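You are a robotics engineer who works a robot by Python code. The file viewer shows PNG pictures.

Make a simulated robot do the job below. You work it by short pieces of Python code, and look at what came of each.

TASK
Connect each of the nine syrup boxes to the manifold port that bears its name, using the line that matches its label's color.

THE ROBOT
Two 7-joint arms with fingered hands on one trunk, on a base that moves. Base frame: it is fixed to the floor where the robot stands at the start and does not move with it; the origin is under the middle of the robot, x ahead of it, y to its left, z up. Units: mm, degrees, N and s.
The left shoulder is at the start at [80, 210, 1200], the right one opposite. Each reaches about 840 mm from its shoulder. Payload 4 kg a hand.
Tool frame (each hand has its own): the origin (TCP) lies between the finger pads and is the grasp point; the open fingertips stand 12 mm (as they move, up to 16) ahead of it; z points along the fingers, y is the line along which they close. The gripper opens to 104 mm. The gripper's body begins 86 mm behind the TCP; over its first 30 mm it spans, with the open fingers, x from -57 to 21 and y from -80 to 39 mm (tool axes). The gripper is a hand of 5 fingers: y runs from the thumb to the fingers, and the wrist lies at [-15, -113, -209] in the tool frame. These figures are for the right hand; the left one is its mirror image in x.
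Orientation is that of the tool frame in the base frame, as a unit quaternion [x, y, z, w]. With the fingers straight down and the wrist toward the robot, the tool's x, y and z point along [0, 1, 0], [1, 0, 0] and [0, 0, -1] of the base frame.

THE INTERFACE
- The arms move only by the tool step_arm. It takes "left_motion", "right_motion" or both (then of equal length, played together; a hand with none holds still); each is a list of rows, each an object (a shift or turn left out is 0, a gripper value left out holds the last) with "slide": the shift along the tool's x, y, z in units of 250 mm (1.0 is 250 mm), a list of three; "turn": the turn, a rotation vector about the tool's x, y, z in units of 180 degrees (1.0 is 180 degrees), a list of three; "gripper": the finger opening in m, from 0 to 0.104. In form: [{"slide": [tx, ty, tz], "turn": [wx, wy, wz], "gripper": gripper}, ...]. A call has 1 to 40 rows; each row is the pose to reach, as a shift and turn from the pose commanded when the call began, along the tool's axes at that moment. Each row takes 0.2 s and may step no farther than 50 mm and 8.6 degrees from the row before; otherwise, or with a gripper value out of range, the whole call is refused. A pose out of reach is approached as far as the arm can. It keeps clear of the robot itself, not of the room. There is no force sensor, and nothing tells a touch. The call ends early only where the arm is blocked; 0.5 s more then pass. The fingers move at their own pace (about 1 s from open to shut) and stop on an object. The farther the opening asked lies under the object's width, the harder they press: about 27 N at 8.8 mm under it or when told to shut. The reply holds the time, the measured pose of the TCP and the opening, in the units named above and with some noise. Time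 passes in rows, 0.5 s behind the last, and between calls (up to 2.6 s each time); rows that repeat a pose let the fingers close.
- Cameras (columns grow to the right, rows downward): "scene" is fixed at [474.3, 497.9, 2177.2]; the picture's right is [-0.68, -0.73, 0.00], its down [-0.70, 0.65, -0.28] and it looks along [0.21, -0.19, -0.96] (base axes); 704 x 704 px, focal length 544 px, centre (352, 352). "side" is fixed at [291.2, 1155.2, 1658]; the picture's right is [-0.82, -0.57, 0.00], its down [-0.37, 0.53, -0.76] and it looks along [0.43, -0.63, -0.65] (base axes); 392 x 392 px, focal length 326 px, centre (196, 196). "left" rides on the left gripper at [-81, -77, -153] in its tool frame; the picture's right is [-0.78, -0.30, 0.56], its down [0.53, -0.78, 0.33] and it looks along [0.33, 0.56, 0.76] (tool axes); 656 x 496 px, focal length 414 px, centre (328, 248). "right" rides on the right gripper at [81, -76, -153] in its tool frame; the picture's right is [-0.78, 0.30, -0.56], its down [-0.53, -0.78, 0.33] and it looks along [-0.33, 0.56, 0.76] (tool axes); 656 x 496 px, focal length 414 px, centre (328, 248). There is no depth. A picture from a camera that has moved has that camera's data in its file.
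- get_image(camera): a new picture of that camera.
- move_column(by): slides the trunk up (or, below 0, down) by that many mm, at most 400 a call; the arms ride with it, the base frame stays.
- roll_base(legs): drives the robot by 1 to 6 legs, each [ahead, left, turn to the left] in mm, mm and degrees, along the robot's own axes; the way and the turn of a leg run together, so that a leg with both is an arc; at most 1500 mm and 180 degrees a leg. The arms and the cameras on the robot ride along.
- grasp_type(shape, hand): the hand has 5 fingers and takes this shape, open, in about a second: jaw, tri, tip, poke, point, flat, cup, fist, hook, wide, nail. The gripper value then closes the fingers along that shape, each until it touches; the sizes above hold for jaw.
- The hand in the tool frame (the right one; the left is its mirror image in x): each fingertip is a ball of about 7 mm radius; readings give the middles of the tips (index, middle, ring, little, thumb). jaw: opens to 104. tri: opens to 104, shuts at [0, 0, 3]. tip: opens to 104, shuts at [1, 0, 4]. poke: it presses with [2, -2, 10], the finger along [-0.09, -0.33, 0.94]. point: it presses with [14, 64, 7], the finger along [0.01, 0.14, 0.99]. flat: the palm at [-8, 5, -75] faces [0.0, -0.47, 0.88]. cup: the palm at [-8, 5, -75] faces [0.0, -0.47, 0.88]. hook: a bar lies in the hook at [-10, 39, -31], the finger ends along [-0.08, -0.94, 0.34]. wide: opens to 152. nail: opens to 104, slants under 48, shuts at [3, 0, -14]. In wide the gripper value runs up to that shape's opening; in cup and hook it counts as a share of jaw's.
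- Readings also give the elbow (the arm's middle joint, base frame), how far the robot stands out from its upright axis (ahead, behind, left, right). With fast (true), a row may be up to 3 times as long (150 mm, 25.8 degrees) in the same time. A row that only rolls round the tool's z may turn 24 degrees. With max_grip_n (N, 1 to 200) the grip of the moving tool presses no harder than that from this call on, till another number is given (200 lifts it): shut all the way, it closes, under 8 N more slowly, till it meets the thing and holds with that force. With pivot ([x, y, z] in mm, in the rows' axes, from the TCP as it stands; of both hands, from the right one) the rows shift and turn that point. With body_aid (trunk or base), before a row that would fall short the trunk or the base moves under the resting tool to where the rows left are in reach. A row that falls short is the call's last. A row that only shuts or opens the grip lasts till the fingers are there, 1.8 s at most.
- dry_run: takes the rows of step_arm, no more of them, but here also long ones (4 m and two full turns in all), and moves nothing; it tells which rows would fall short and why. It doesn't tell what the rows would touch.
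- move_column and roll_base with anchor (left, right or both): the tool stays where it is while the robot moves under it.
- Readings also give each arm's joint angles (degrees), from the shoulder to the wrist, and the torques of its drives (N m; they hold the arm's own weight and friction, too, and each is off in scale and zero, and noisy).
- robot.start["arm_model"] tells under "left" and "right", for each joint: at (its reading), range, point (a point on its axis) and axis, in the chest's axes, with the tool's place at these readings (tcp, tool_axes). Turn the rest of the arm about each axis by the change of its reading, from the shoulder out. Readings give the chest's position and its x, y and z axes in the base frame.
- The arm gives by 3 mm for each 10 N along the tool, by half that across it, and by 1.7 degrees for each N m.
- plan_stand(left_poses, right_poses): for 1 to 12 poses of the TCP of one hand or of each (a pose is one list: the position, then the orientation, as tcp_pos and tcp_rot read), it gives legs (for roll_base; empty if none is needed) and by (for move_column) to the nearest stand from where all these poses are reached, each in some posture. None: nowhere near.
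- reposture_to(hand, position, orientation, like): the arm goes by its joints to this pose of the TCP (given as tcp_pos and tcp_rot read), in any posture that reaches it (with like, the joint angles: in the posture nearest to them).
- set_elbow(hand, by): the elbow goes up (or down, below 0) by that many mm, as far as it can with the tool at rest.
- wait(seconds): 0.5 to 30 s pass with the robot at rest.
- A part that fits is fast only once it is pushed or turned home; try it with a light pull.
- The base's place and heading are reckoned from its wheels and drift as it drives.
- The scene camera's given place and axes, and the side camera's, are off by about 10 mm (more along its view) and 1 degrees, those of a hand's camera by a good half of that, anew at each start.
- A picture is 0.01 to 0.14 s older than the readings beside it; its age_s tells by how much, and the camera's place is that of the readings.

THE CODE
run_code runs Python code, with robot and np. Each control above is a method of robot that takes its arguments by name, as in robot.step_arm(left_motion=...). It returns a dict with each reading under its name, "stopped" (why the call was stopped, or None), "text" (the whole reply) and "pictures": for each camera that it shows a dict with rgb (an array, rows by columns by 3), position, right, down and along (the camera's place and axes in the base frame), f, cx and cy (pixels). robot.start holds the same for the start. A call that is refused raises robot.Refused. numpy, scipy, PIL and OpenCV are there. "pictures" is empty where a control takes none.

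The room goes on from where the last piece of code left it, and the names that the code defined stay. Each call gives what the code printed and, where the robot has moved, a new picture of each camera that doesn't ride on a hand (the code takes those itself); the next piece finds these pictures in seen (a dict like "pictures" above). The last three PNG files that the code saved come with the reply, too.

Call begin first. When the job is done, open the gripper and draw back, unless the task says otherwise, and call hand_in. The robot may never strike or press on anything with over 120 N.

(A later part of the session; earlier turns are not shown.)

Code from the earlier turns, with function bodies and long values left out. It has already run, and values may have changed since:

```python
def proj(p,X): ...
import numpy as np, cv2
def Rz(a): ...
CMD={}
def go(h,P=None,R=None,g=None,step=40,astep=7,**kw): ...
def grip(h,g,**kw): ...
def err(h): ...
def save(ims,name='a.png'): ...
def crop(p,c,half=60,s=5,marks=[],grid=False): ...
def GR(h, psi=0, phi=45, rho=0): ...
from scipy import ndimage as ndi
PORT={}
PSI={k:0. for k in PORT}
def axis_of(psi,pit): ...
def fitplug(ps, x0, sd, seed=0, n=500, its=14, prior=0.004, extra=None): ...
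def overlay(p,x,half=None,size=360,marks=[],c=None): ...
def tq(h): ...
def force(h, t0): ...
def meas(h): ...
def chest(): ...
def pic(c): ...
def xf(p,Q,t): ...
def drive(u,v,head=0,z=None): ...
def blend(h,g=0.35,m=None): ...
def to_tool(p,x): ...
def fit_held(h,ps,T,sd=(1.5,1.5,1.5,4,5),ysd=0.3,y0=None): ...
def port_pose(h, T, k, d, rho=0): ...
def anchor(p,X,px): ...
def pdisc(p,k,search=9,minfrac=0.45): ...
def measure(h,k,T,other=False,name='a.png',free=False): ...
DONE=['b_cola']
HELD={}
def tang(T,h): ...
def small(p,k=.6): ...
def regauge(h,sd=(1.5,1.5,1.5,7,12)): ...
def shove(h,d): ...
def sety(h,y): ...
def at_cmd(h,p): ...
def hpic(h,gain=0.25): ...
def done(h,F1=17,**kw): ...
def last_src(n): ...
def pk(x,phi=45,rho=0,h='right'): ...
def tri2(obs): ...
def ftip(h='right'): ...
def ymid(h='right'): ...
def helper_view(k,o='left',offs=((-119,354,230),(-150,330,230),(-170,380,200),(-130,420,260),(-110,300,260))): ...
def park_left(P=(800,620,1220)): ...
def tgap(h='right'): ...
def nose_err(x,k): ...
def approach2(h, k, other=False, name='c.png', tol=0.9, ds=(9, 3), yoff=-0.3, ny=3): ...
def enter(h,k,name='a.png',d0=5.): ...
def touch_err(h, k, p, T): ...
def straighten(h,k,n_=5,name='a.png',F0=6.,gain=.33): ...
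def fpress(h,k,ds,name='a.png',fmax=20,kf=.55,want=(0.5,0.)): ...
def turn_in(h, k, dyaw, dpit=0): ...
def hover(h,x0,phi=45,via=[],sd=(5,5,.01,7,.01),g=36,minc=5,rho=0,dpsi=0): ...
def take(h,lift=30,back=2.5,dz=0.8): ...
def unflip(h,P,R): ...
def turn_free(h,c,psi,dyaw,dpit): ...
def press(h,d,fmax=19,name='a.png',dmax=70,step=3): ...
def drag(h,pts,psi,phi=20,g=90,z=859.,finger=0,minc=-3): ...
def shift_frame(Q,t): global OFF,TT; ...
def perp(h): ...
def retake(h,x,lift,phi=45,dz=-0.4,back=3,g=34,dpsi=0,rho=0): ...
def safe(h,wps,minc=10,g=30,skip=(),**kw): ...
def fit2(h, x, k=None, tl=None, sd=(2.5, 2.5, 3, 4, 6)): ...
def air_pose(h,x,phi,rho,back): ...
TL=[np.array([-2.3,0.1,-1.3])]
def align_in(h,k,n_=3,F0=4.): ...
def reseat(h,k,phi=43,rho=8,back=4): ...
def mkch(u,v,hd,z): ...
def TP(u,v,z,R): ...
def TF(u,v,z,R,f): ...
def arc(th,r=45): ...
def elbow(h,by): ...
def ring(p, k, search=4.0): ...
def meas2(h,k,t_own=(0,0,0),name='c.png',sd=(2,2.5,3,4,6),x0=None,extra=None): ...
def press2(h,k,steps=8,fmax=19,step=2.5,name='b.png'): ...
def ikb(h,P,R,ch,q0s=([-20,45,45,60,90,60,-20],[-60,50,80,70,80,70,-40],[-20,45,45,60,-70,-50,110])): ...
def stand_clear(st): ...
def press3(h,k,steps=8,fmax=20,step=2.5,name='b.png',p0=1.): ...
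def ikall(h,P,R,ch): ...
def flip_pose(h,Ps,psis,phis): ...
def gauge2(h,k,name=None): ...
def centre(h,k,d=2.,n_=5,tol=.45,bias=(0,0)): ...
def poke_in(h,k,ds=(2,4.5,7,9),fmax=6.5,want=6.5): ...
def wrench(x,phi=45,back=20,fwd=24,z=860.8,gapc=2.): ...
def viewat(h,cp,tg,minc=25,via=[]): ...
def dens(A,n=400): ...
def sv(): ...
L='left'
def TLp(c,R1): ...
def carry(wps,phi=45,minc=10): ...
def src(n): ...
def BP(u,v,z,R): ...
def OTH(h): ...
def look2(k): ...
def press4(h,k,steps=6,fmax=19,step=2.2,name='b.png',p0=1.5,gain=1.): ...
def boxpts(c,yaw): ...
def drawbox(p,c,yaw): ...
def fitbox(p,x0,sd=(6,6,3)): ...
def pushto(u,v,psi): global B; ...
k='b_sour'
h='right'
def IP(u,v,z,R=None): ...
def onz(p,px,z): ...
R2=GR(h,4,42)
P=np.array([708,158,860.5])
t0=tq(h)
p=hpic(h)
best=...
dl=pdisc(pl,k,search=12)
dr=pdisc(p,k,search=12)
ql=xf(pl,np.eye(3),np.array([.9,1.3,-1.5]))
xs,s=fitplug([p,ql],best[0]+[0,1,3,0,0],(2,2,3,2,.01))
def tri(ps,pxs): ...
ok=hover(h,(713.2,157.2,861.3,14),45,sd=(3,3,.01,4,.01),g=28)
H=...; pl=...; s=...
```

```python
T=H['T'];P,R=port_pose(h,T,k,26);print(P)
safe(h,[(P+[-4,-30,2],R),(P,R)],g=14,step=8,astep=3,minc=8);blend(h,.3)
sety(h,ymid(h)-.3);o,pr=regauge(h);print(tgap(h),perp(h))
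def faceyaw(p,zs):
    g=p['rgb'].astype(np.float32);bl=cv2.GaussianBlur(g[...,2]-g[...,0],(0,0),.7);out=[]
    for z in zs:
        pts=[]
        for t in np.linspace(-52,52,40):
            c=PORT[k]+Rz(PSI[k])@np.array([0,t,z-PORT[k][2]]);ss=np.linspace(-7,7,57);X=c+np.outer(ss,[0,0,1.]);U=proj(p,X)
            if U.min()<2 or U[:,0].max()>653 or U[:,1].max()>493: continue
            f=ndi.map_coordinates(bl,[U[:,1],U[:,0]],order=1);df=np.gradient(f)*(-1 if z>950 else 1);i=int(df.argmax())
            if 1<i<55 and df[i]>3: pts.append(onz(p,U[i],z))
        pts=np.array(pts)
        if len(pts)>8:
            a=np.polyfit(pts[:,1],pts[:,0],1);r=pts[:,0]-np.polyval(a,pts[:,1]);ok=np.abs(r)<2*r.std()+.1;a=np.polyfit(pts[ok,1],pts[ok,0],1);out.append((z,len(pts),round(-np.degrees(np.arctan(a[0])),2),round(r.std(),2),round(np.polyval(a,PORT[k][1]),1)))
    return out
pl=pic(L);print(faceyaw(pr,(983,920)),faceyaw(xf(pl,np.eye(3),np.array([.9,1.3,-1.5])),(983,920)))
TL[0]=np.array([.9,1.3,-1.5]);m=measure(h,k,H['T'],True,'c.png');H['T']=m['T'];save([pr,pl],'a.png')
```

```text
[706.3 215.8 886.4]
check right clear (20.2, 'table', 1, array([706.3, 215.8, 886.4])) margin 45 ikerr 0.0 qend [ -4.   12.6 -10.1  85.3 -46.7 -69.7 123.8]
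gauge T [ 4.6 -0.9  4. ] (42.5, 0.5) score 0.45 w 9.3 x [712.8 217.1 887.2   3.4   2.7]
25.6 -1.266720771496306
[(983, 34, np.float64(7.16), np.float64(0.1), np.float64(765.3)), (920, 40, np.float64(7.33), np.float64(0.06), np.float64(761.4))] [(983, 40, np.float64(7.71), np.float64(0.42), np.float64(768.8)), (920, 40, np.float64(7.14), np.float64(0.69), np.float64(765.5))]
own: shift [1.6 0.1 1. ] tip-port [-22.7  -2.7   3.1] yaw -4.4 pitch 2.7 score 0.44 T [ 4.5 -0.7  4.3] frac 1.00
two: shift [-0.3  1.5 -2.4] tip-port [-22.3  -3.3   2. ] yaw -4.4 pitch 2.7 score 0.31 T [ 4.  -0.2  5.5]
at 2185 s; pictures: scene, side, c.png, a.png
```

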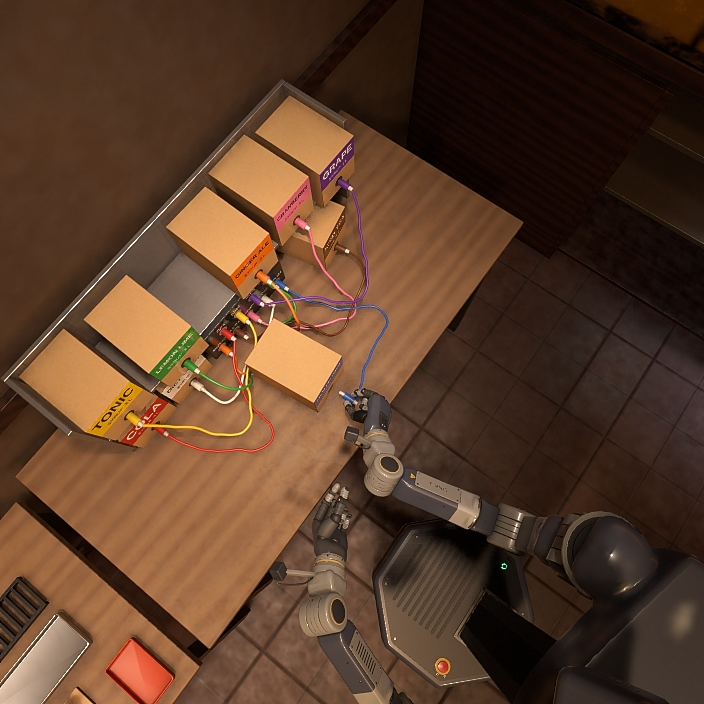

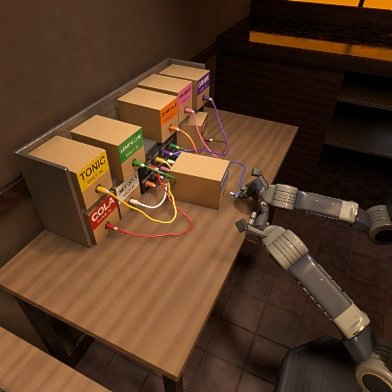

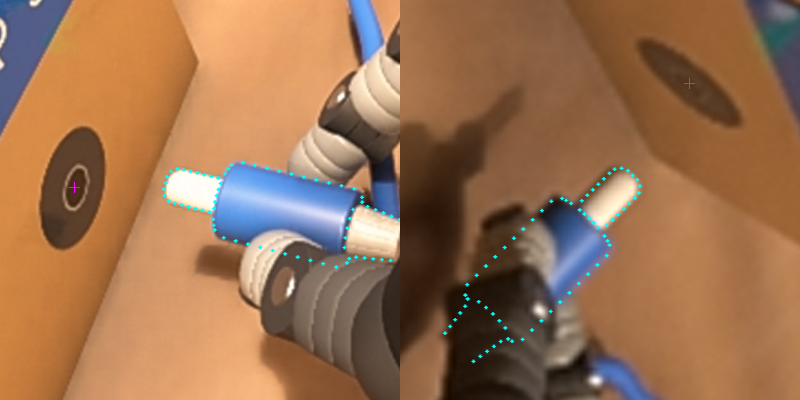

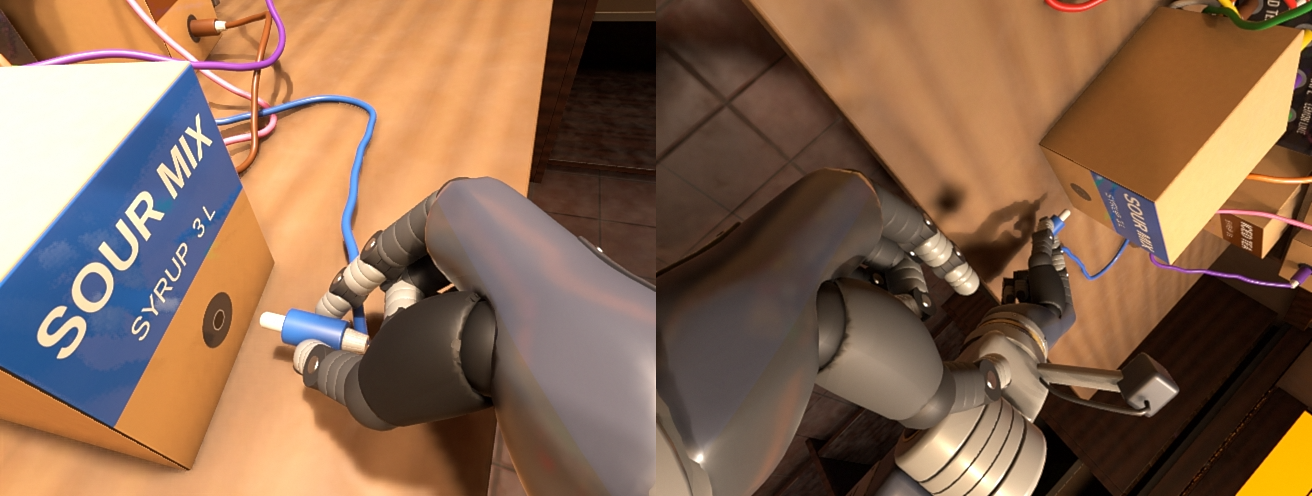

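```python
PSI[k]=7.3
P,R=port_pose(h,H['T'],k,20);safe(h,[(P,R)],g=14,step=8,astep=2,minc=8);blend(h,.3)
e=approach2(h,k,other=True,ds=(10,3.5))
e=meas2(h,k,H['m']['t']);e=centre(h,k,d=2.2,tol=.4,bias=(0,0.4));print(e,tgap(h))
```

```text
check right clear (20.3, 'table', 1, array([710.9, 217.1, 886.4])) margin 47 ikerr 0.0 qend [ -3.7  13.1  -8.4  85.9 -43.2 -68.1 116.8]
own: shift [ 1.5 -0.5  1.1] tip-port [-19.2  -1.    1.3] yaw -0.5 pitch 0.1 score 0.45 T [ 4.7 -0.9  4. ] frac 1.00
two: shift [-0.2  1.5 -2.4] tip-port [-19.3  -0.8   1.6] yaw -0.4 pitch 0.1 score 0.32 T [ 4.8 -1.   3.7]
own: shift [ 1.7 -0.8  1.3] tip-port [-9.4 -0.4 -0.9] yaw -0.1 pitch -0.2 score 0.42 T [ 4.5 -0.9  3.9] frac 1.00
two: shift [-0.1  1.7 -2.6] tip-port [-9.7 -0.5 -1.2] yaw -0.9 pitch -2.2 score 0.31 T [ 4.8 -1.2  3.2]
   nose [-9.7 -0.4 -1. ] gap 25.6 (42.7, 0.2)
own: shift [ 2.1 -0.3  1.2] tip-port [-2.5  0.1  0. ] yaw -0.1 pitch -0.2 score 0.43 T [ 4.7 -0.9  3.9] frac 0.90
two: shift [-0.2  1.5 -2.4] tip-port [-2.7  0.5  0.6] yaw 0.0 pitch -0.2 score 0.31 T [ 4.9 -1.2  3.3]
   nose [-2.7  0.5  0.6] gap 25.6 (42.6, 0.2)
clear (25.5, 'sour', 0)
rings 0.77 0.88 [ 2.  -0.4  1.2] nose [-2.5  0.2  0.4] yaw 0.1 pitch -0.2 s 0.31 T [ 4.9 -1.1  3.4] (42.6, 0.0) gap 25.6
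[-2.5  0.2  0.4] 25.6
at 2187 s; pictures: scene, side, c.png
```

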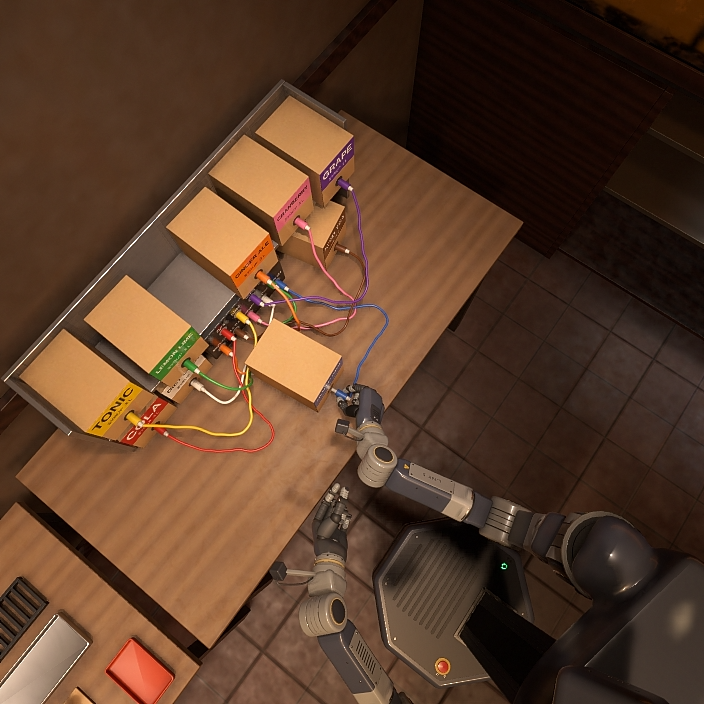

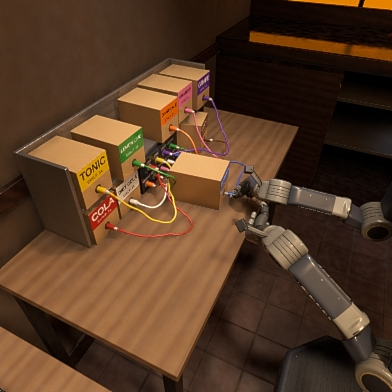

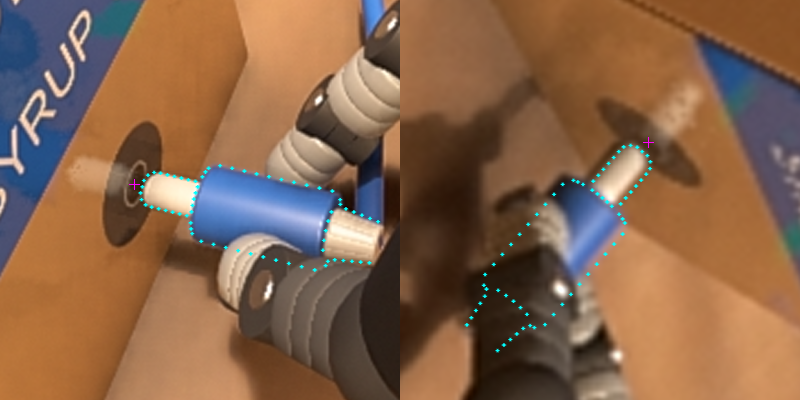

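```python
def poke2(h,k,ds=(1.5,3.2,5,7,9),fmax=5.5,want=6.5):
    H=HELD[h];n=axis_of(PSI[k],0);gap=-H['e'][0];ims=[]
    H.update(t0=tq(h),P0=CMD[h][0]+n*gap,M0=(meas(h)[0]+CMD[h][0])/2+n*gap,k=k,dep=1,bias=np.zeros(3));H['Pb']=H['P0'].copy()
    for d in ds:
        F=shove(h,d);e=meas2(h,k,H['m']['t'],sd=(1.5,1.5,1.5,2.5,3));ims.append(np.vstack(H['im']));H['dep']=max(e[0],0)
        if e[0]>want or F[0]>fmax:break
    H['tr']=np.array(H['m']['t']);save(ims[-4:],'b.png');return e,F
print(poke2(h,k),tgap(h))
```

```text
cmd 1.5 adv 0.6 F [ 0.6  0.7 -0.2]
rings 0.72 0.79 [ 1.3 -0.5  0.9] nose [ 0.8  0.1 -1.4] yaw -0.2 pitch -0.2 s 0.29 T [ 4.3 -0.6  4.4] (42.6, 0.3) gap 25.6
cmd 3.2 adv 1.8 F [ 2.3 -0.2 -0. ]
rings 0.75 0.76 [ 1.3 -0.4  0.8] nose [ 0.9 -0.1 -1.8] yaw 0.1 pitch -0.8 s 0.30 T [ 3.  -0.8  3.9] (43.2, -0.1) gap 25.9
cmd 5 adv 2.2 F [ 5.8  0.5 -0.7]
rings 0.71 0.78 [ 0.4 -1.2  0.7] nose [ 1.  -0.6 -2.7] yaw 0.6 pitch -1.3 s 0.29 T [ 2.5 -0.6  4. ] (43.6, -0.6) gap 22.8
(array([ 1. , -0.6, -2.7]), array([ 5.8,  0.5, -0.7])) 22.799999999999997
at 2189 s; pictures: scene, side, c.png, b.png
```

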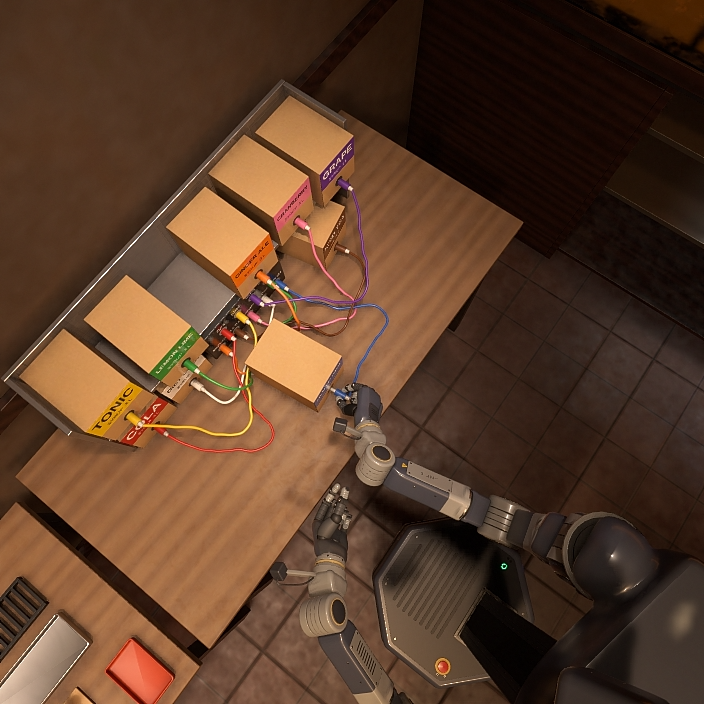

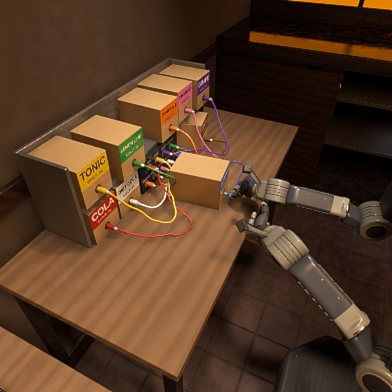

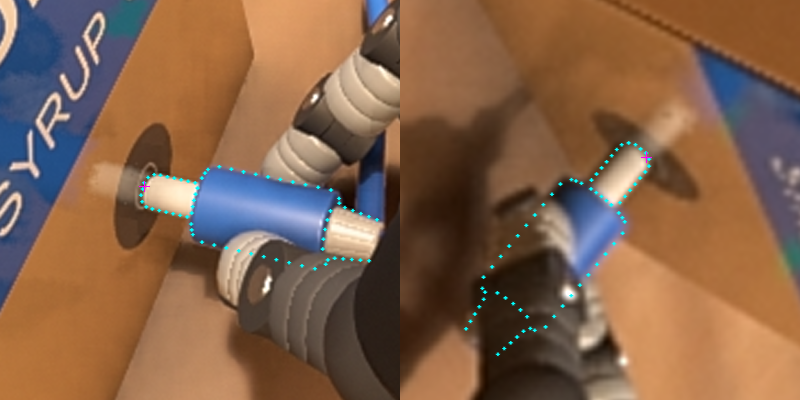

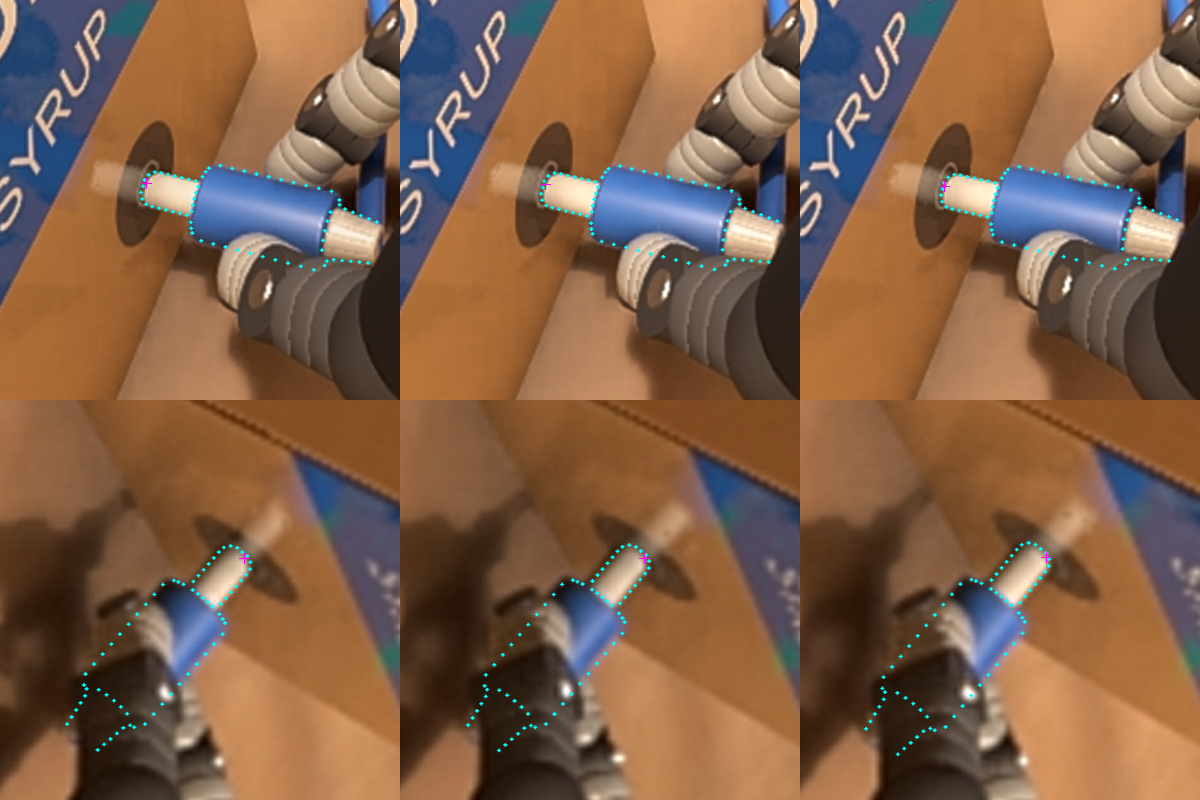

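```python
F=shove(h,-2.);sety(h,ymid(h)-.3);e=meas2(h,k,H['m']['t'],sd=(1.5,2,2.5,3,4));print(ftip(h))
go(h,CMD[h][0]+Rz(PSI[k])@(np.array([-2.,0,1.2])-e),step=3);e=meas2(h,k,H['m']['t'],sd=(1.5,2,2.5,3,4));print(ftip(h),perp(h))
```

```text
cmd -2.0 adv -0.3 F [-0.3  0.8 -1. ]
rings 0.79 0.82 [ 3.  -0.2  1.7] nose [-1.  -0.3  0.7] yaw -0.4 pitch -0.3 s 0.31 T [ 4.3 -1.1  3.5] (42.7, 0.4) gap 25.0
(array([ 1.7, 11.6,  3.6]), array([  2.2, -13.4,   3.8]), 10.3)
rings 0.77 0.86 [ 2.  -0.6  1.3] nose [-2.7 -1.5 -0.7] yaw -1.8 pitch 0.2 s 0.31 T [ 3.2 -0.7  4.6] (42.3, 1.8) gap 25.0
(array([ 1.7, 11.6,  3.6]), array([  2.2, -13.4,   3.8]), 11.3) -0.5081088039415322
at 2191 s; pictures: scene, side, c.png
```

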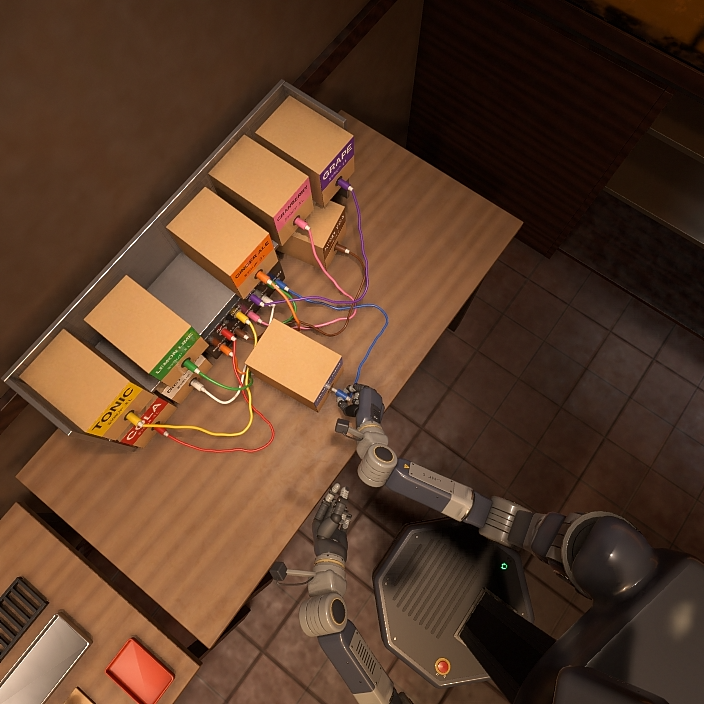

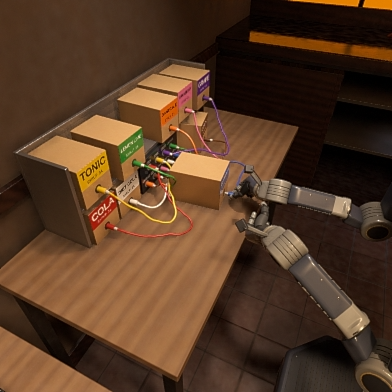

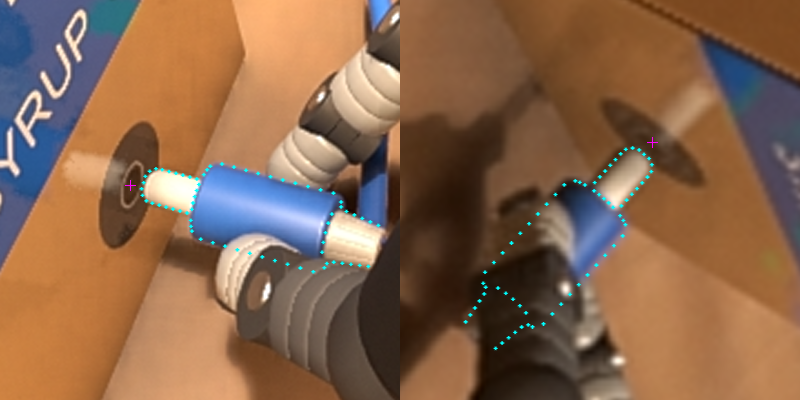

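```python
import io,contextlib
def mavg(n=3):
    es=[]
    for i in range(n):
        with contextlib.redirect_stdout(io.StringIO()): es.append(meas2(h,k,H['m']['t'],sd=(1.2,1.2,1.5,2.5,3)))
    es=np.array(es);H['e']=es.mean(0);print('nose',np.round(es.mean(0),2),'sd',np.round(es.std(0),2),'tcp',np.round(meas(h)[0],1),'gap %.1f'%tgap(h));return H['e']
e=mavg(4);t0=tq(h)
for i in range(4):
    c=np.array([-1.2,0,.3])-e
    if np.hypot(c[1],c[2])<.4 and abs(c[0])<.8: break
    c[0]=np.clip(c[0],-.5,1.);go(h,CMD[h][0]+Rz(PSI[k])@c*.75,step=3);e=mavg(3)
```

```text
nose [-2.5 -1.6 -0.9] sd [0.1 0.1 0.1] tcp [727.8 219.3 886.9] gap 25.0
nose [-2.1 -0.2  0.6] sd [0.1 0.  0.1] tcp [728.1 221.  887.9] gap 25.0
nose [-0.7  0.5 -1.1] sd [0.1 0.1 0.1] tcp [731.  221.  885.4] gap 25.0
nose [-0.8  0.  -0.7] sd [0.  0.  0.1] tcp [729.9 220.  887.3] gap 25.0
nose [-0.6 -0.6 -0.3] sd [0.  0.  0.1] tcp [729.7 219.8 887.7] gap 25.0
at 2193 s; pictures: scene, side, c.png
```

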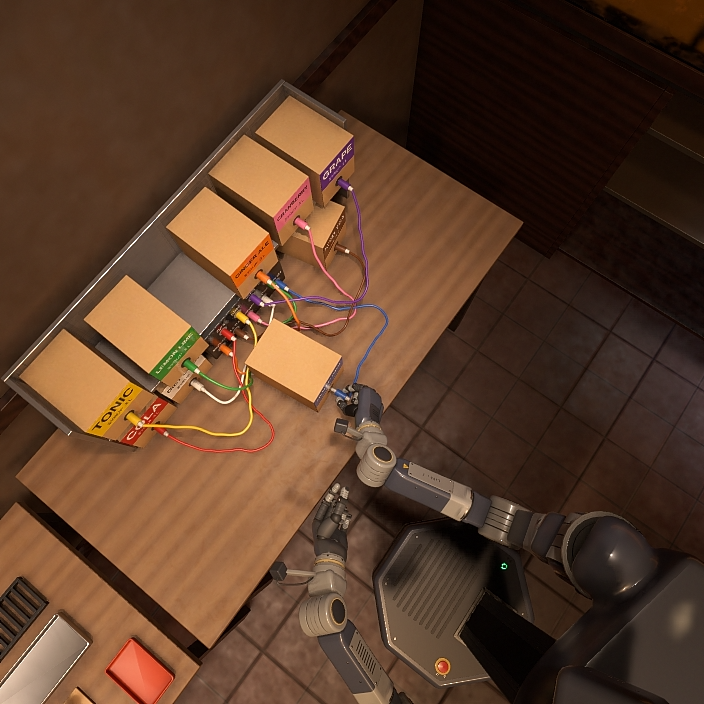

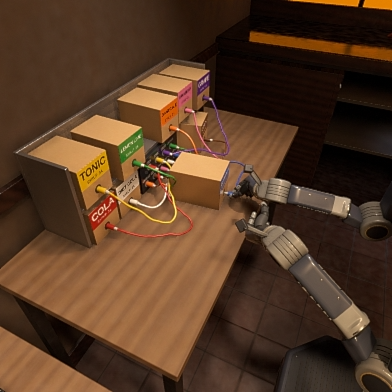

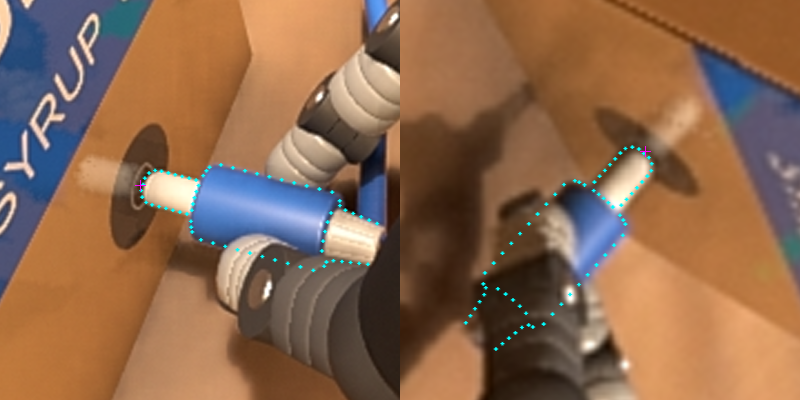

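```python
CMD[h]=(CMD[h][0]+Rz(PSI[k])@np.array([0,.5,1.2]),CMD[h][1])
print(poke2(h,k,ds=(1.2,2.8,4.5,6.5,8.5),fmax=5),tgap(h))
```

```text
cmd 1.2 adv 1.3 F [ 3.9 -0.8 -1.7]
rings 0.70 0.81 [ 1.2 -0.6  0.9] nose [ 0.3 -0.2 -0.4] yaw -0.9 pitch 0.3 s 0.29 T [2.3 0.1 6.1] (42.2, 0.9) gap 25.0
cmd 2.8 adv 2.8 F [ 3.5 -0.1 -1.3]
rings 0.75 0.84 [ 1.4 -0.2  0.8] nose [ 2.4  0.7 -0. ] yaw -0.6 pitch 0.7 s 0.29 T [2.4 0.  6. ] (41.8, 0.6) gap 25.0
cmd 4.5 adv 3.2 F [ 4.3 -0.5 -1.5]
rings 0.74 0.79 [ 1.1 -0.8  0.9] nose [3.3 0.1 1.1] yaw -0.8 pitch 2.3 s 0.28 T [2.6 0.1 5.8] (40.2, 0.7) gap 25.0
cmd 6.5 adv 6.0 F [ 4.2 -0.3 -0.6]
rings 0.69 0.77 [ 1.6 -1.   1.2] nose [ 5.  -0.1  0.6] yaw 0.2 pitch 1.6 s 0.28 T [2.  0.1 6. ] (40.9, -0.2) gap 25.3
cmd 8.5 adv 6.4 F [ 8.  -0.6 -1.6]
rings 0.72 0.77 [ 1.2 -1.5  1.2] nose [5.7 0.1 1.1] yaw 1.5 pitch 1.1 s 0.27 T [1.7 0.1 5.2] (41.4, -1.6) gap 24.0
(array([5.7, 0.1, 1.1]), array([ 8. , -0.6, -1.6])) 24.0
at 2196 s; pictures: scene, side, c.png, b.png
```

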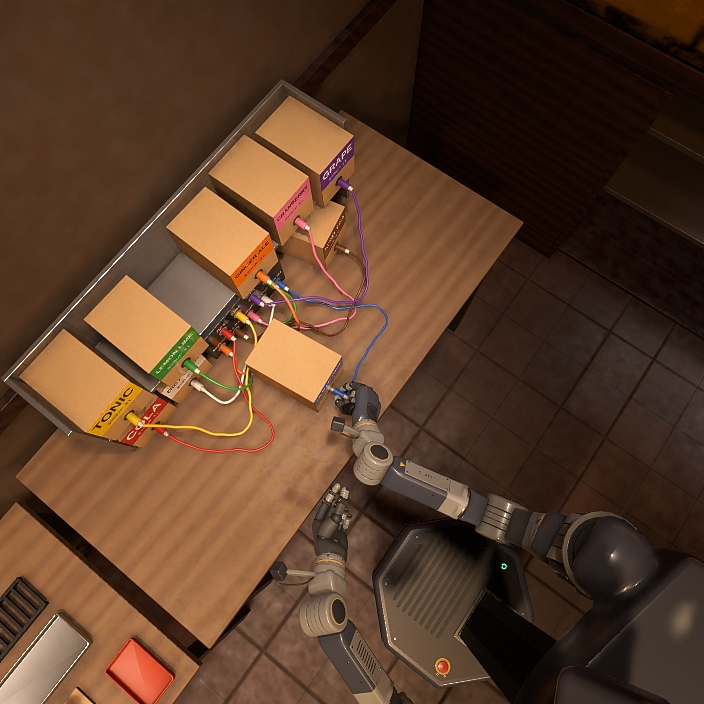

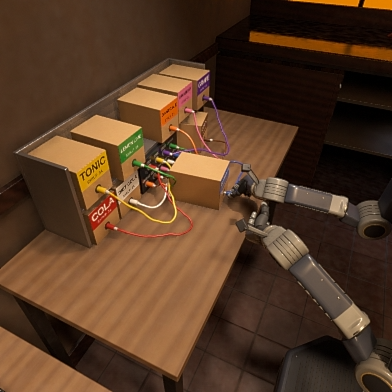

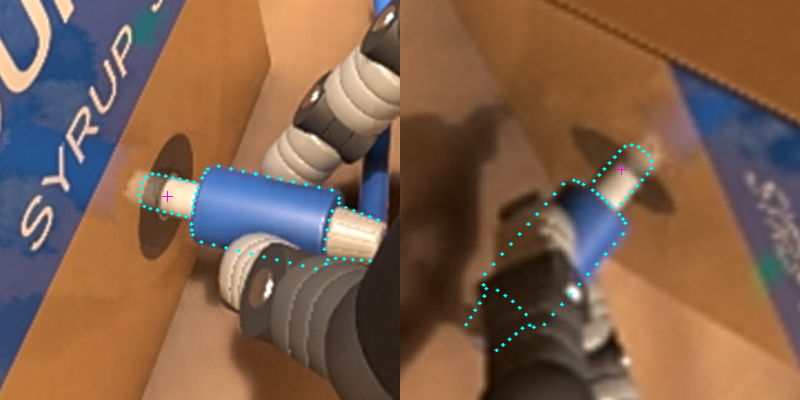

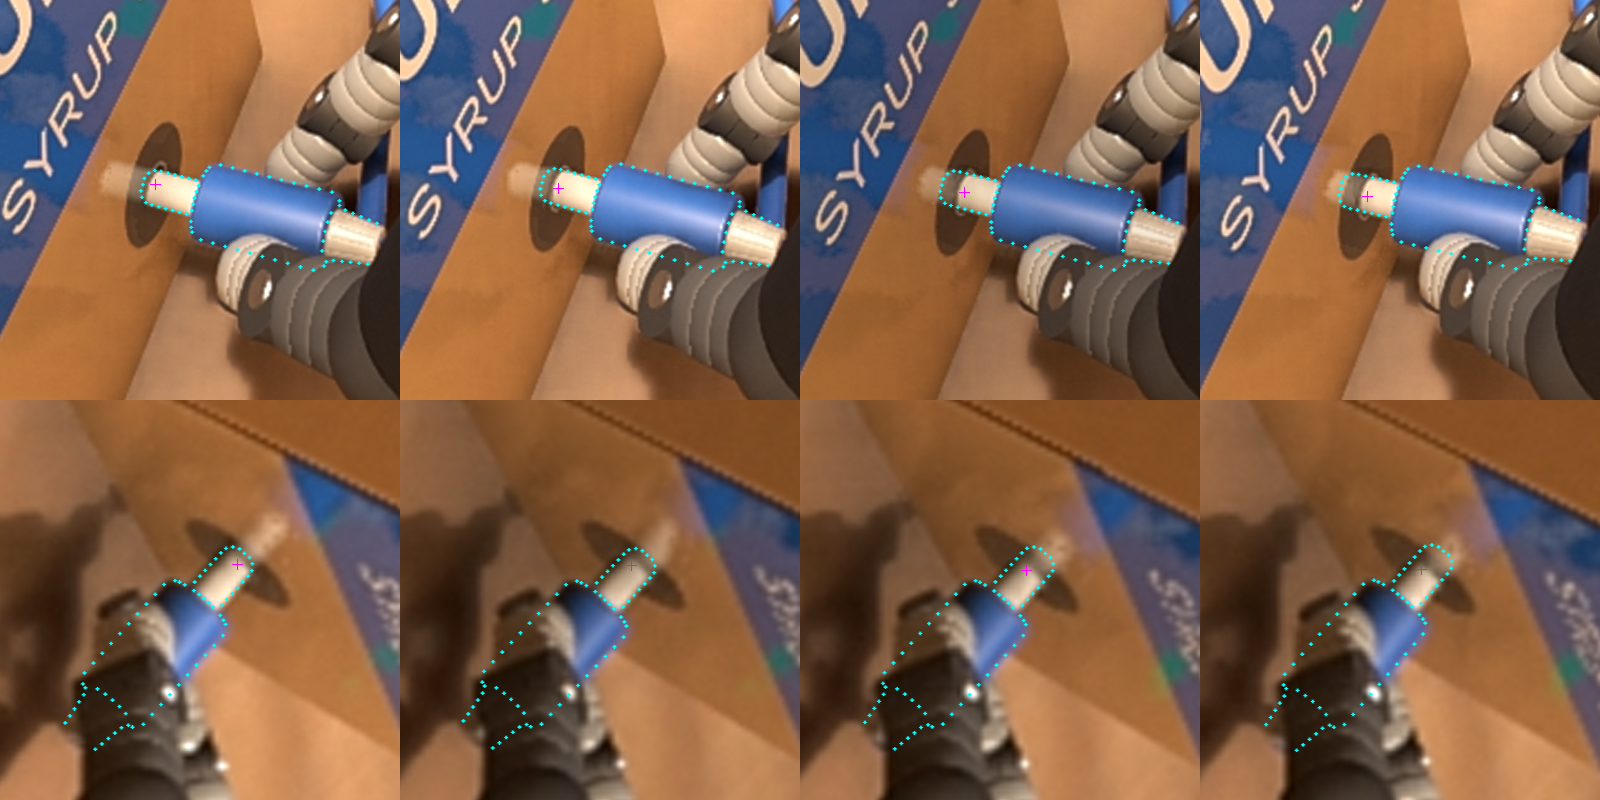

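```python
print(TL[0]);press4(h,k,steps=7,fmax=19,p0=1.,gain=.7);print(TL[0],H['tr'])
```

```text
[ 0.7  0.3 -0.2]
gauge2 depth 6.0 yaw 1.9 pitch 1.3 s 0.27 rings 0.71 0.78 [ 2.3 -1.2  1.6]
cmd 10.7 adv 9.5 F [ 8.1  1.8 -1.8]
gauge2 depth 8.8 yaw 0.9 pitch 0.1 s 0.24 rings 0.66 0.62 [ 1.3 -2.1  1.5]
cmd 12.9 adv 10.5 F [10.3  1.6 -1.8]
gauge2 depth 9.0 yaw 0.8 pitch 0.2 s 0.23 rings 0.73 0.62 [ 1.6 -1.3  1.3]
cmd 15.1 adv 11.9 F [15.   0.2 -1.9]
gauge2 depth 10.6 yaw 2.3 pitch 2.0 s 0.22 rings 0.63 0.56 [ 1.9 -1.1  1.4]
cmd 17.3 adv 13.4 F [17.5  0.1 -2.5]
gauge2 depth 11.1 yaw 2.9 pitch 2.1 s 0.22 rings 0.61 0.57 [ 1.1 -0.1  0.7]
cmd 19.5 adv 16.6 F [10.9  2.3 -0.2]
gauge2 depth 14.3 yaw 0.3 pitch -2.0 s 0.18 rings 0.61 0.66 [ 3.2 -0.9  1.8]
HOME bias [-0.4  2.8  1.3] gap 24.3 (array([ 1.7, 11.6,  3.6]), array([  0.4, -12.7,   2.1]), 8.5)
[ 0.2  1.4 -2.1] [ 3.2 -0.9  1.8]
at 2198 s; pictures: scene, side, b.png
```

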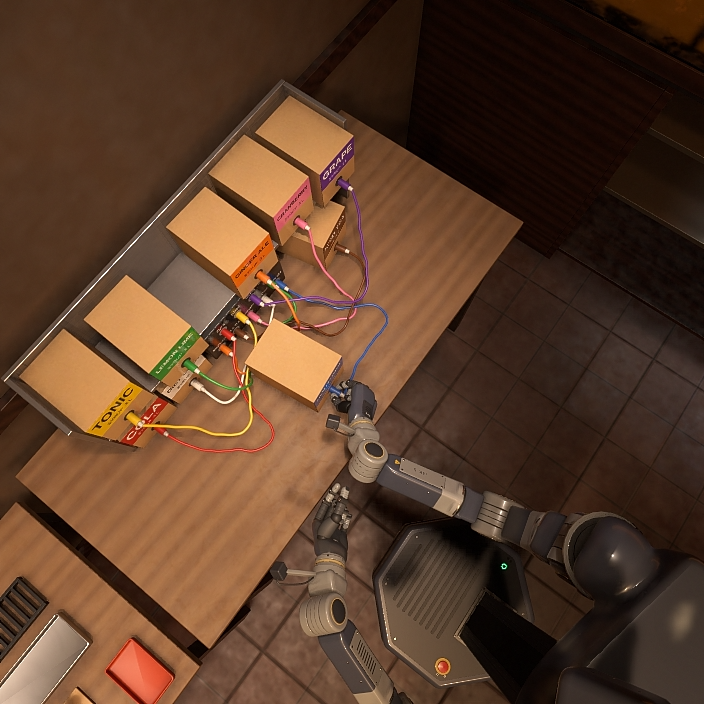

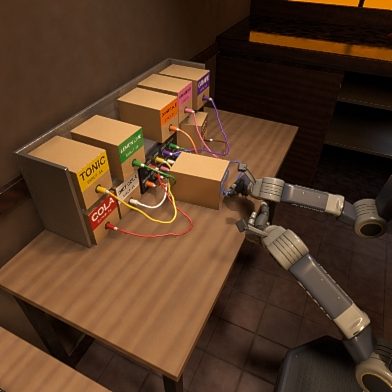

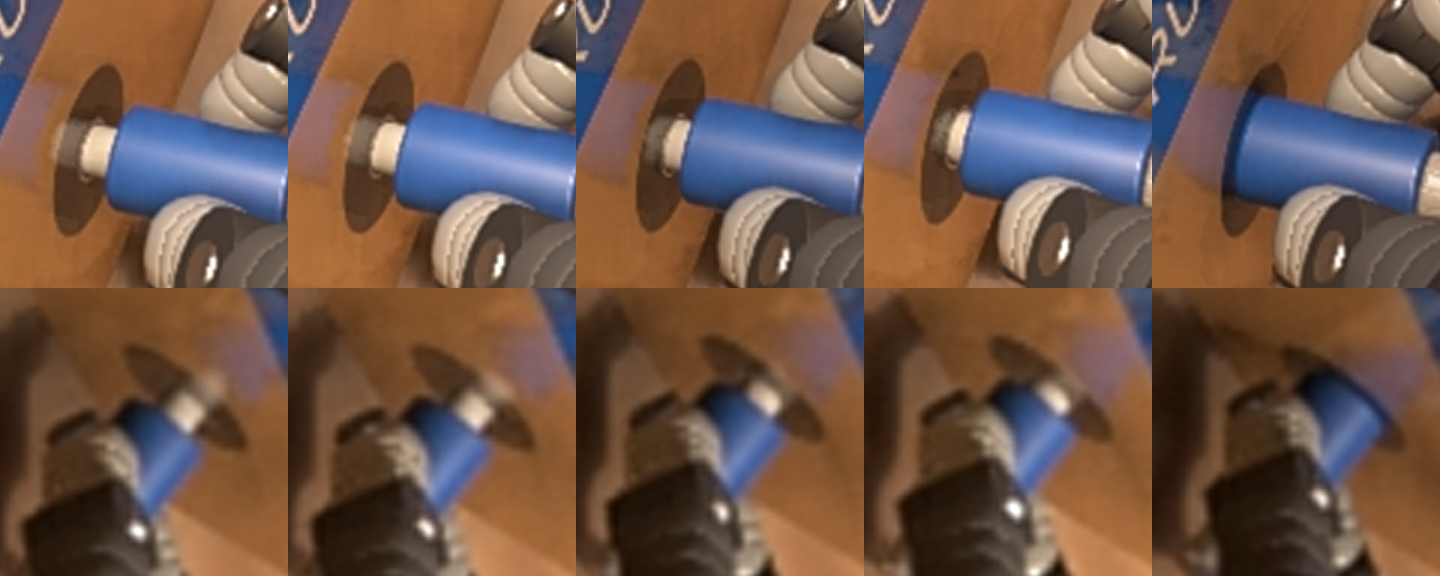

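```python
done(h,F1=15);print(DONE,len(DONE))
P,R=CMD[h];safe(h,[(P+[-20,0,40],R)],g=32,minc=8,step=12);save([pic(h),pic(L)],'b.png')
```

```text
cmd 21.3 adv 16.7 F [17.7 -0.1 -2.3]
      depth 14.4 (off 0.3 px) yaw -0.9 pitch -3.3 s 0.27 T [0.6 0.5 5. ]
eased [-0.4  1.7  1.1] adv 16.0
pull [-2.4  2.2  1.6] adv 14.7
['b_cola', 'm_cran', 'b_cran', 'b_diet', 'm_diet', 'm_sour', 'b_tea', 'm_tea', 'b_grape', 'm_ginger', 'm_cola', 'm_tonic', 'b_tonic', 'b_lemon', 'm_lemon', 'm_grape', 'b_ginger', 'b_sour'] 18
check right clear (58.1, 'sour', 0, array([693.8, 218.3, 940. ])) margin 34 ikerr 0.0 qend [ -1.9  13.9 -12.  100.3 -40.4 -80.9 108.1]
at 2204 s; pictures: scene, side, a.png, b.png
```

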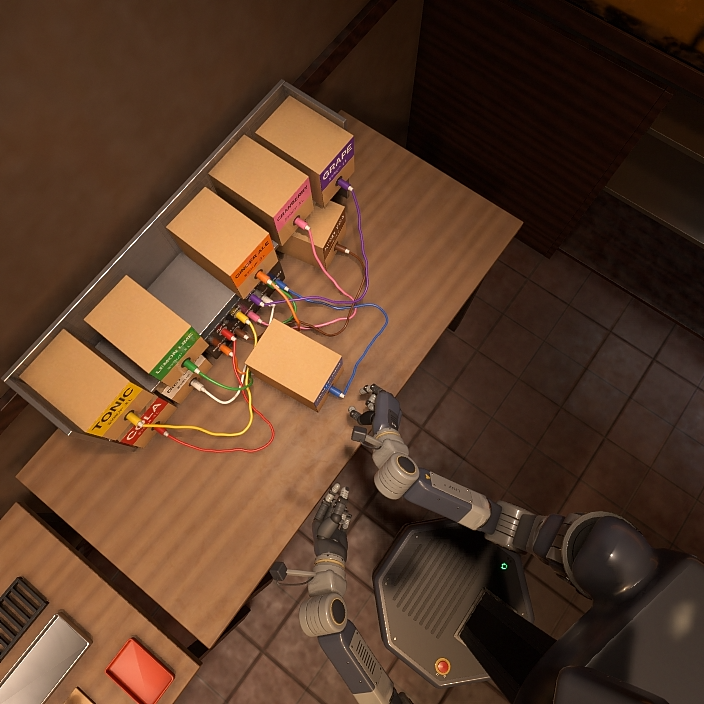

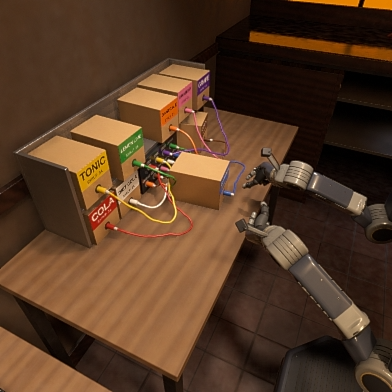

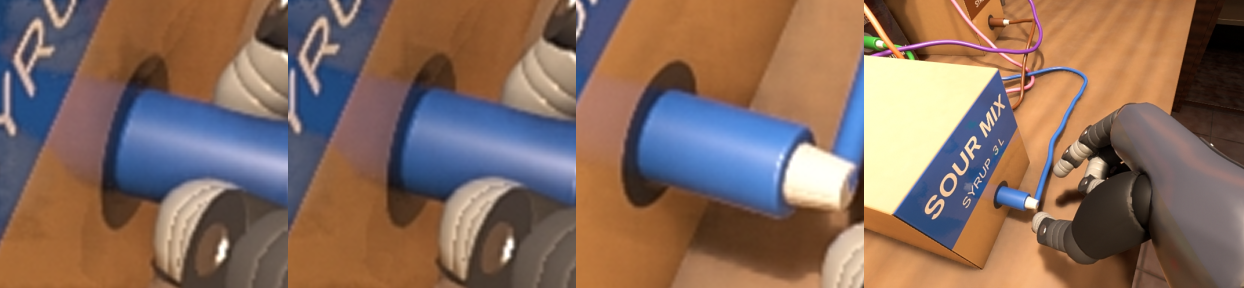

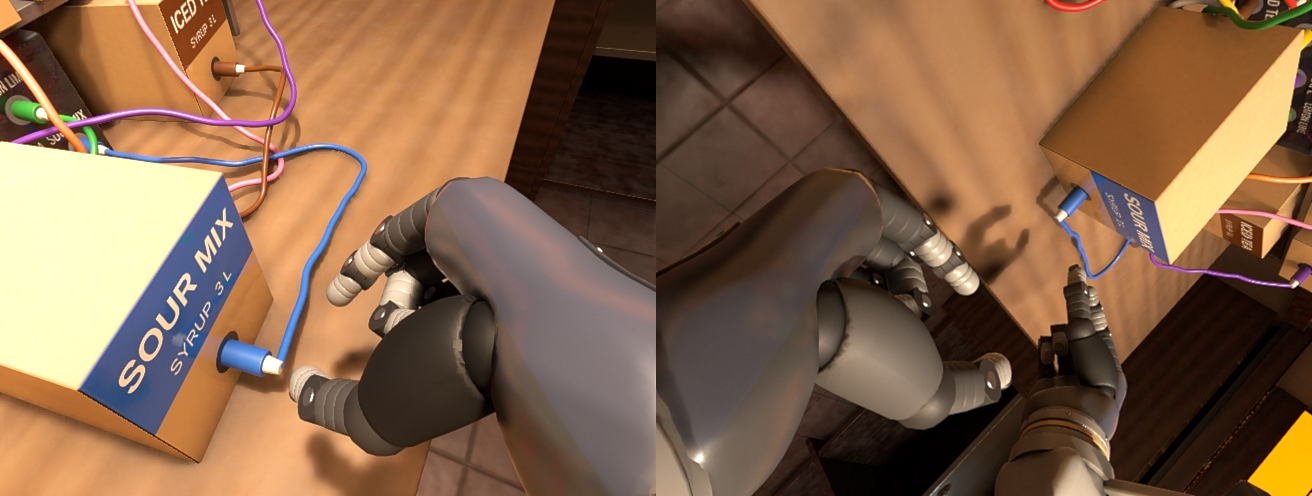

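```python
safe('right',[(np.array([660,150,1120.]),GR('right',30,50))],minc=20)
safe(L,[(CMD[L][0]+[0,120,110],CMD[L][1]),(np.array([660,620,1150.]),GR(L,-45,56))],minc=20);blend(L,.5)
print(stand_clear((300,250,0,1335)))
drive(300,250,0,1335)
pl=None
for cp in [(930,470,1200),(900,480,1220),(880,500,1230)]:
    pl=viewat(L,cp,(1035,250,930),minc=35)
    if pl is not None:break
pr=None
for cp in [(920,-60,1200),(900,-80,1220),(880,-100,1230)]:
    pr=viewat('right',cp,(1035,150,930),minc=35)
    if pr is not None:break
save([pl,pr],'a.png')
```

```text
check right clear (74.2, 'sour', 0, array([679. , 204.7, 992. ])) margin 25 ikerr 0.0 qend [ 21.6  25.1  -4.1 121.9   2.2 -87.8  63.9]
check left clear (141.9, 'table', 6, array([ 591.4,  420.5, 1036.6])) margin 22 ikerr 0.0 qend [ 44.4  39.8 -50.9 122.2  17.5 -81.4  90.4]
{'left': ((185.9, 'lemon', 1), array([ 837.,  411., 1226.]), array([ 495.,  572., 1082.])), 'right': ((186.5, 'grape', 0), array([ 823.,  -60., 1195.]), array([ 483.,   12., 1055.]))}
chest [ 299.7  250.6 1333.2] 1.8
view [ 920.  382. 1033.] 49
check left clear (58.2, 'lemon', 5, array([ 920.4,  382. , 1032.7])) margin 32 ikerr 0.0 qend [ 25.   49.3 -34.8  54.2  65.4 -73.9  43.9]
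view [ 908.   43. 1041.] 56
check right clear (56.0, 'tea', 5, array([ 908.2,   42.6, 1041.4])) margin 23 ikerr 0.0 qend [ 23.1  41.2  -0.6  63.   43.  -91.   49.9]
at 2217 s; pictures: scene, side, a.png
```

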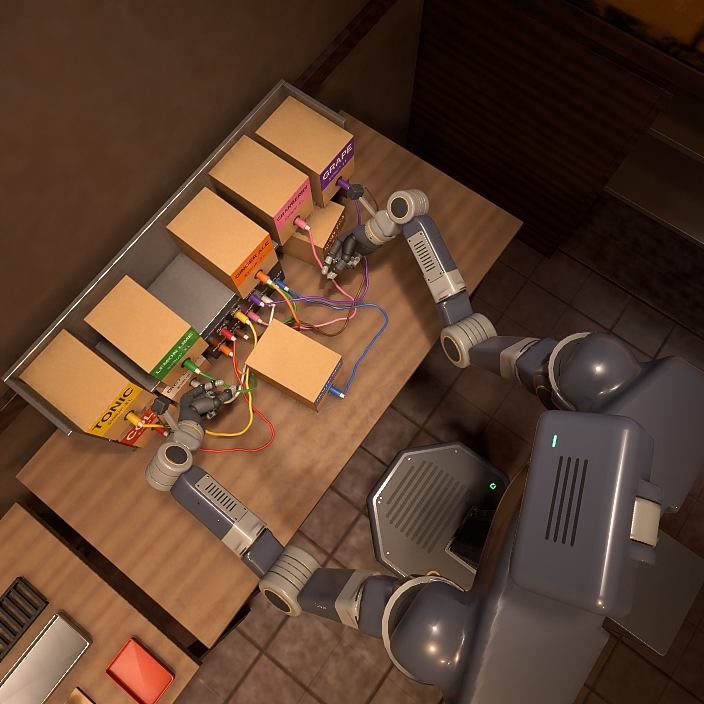

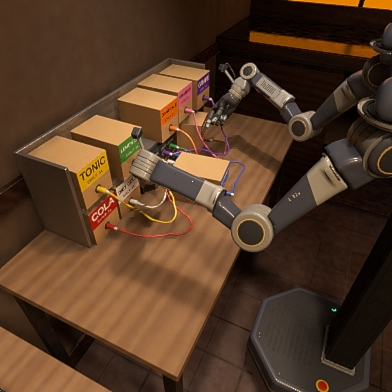

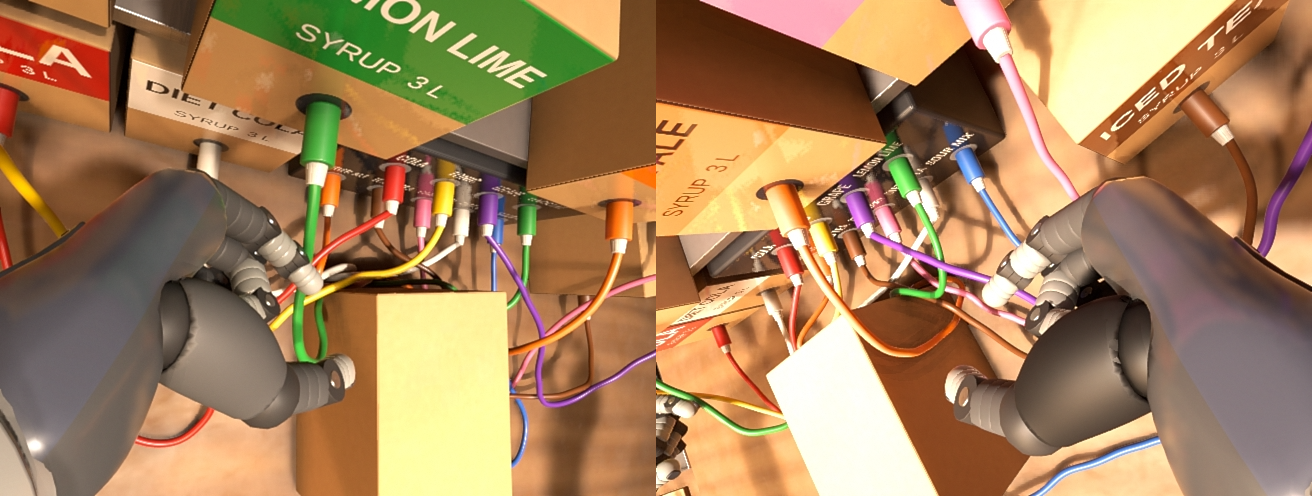

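```python
def tiles(p,keys,half=26,s=4):
    out=[]
    for kk in keys:
        c=proj(p,PORT[kk]-axis_of(PSI[kk],0)*10)
        if 5<c[0]<651 and 5<c[1]<491:
            im=np.ascontiguousarray(crop(p,c,half,s));cv2.putText(im,kk,(3,14),0,.5,(0,255,255),1);out.append(im)
    return out
MK=['m_ginger','m_cola','m_tea','m_tonic','m_cran','m_grape','m_diet','m_lemon','m_sour']
save([crop(pl,np.array([430,200.]),125,3),crop(pr,np.array([215,205.]),125,3)],'a.png')
P,R=CMD[L];safe(L,[(P+[-5,0,80],R)],minc=20,step=15)
P,R=CMD['right'];safe('right',[(P+[-30,0,90],R)],minc=20,step=20);blend(L,.5);blend('right',.5)
pl2=hpic(L);pr2=hpic('right');save([pl2,pr2],'b.png')
```

```text
check left clear (59.2, 'lemon', 5, array([ 919.4,  380.7, 1061.9])) margin 34 ikerr 0.0 qend [ 27.1  54.9 -35.9  62.5  67.3 -80.9  53.7]
check right clear (84.8, 'tea', 6, array([ 898.1,   43.2, 1071.6])) margin 12 ikerr 0.0 qend [  27.5   44.1   -5.3   77.4   47.9 -102.8   62.4]
at 2220 s; pictures: scene, side, a.png, b.png
```

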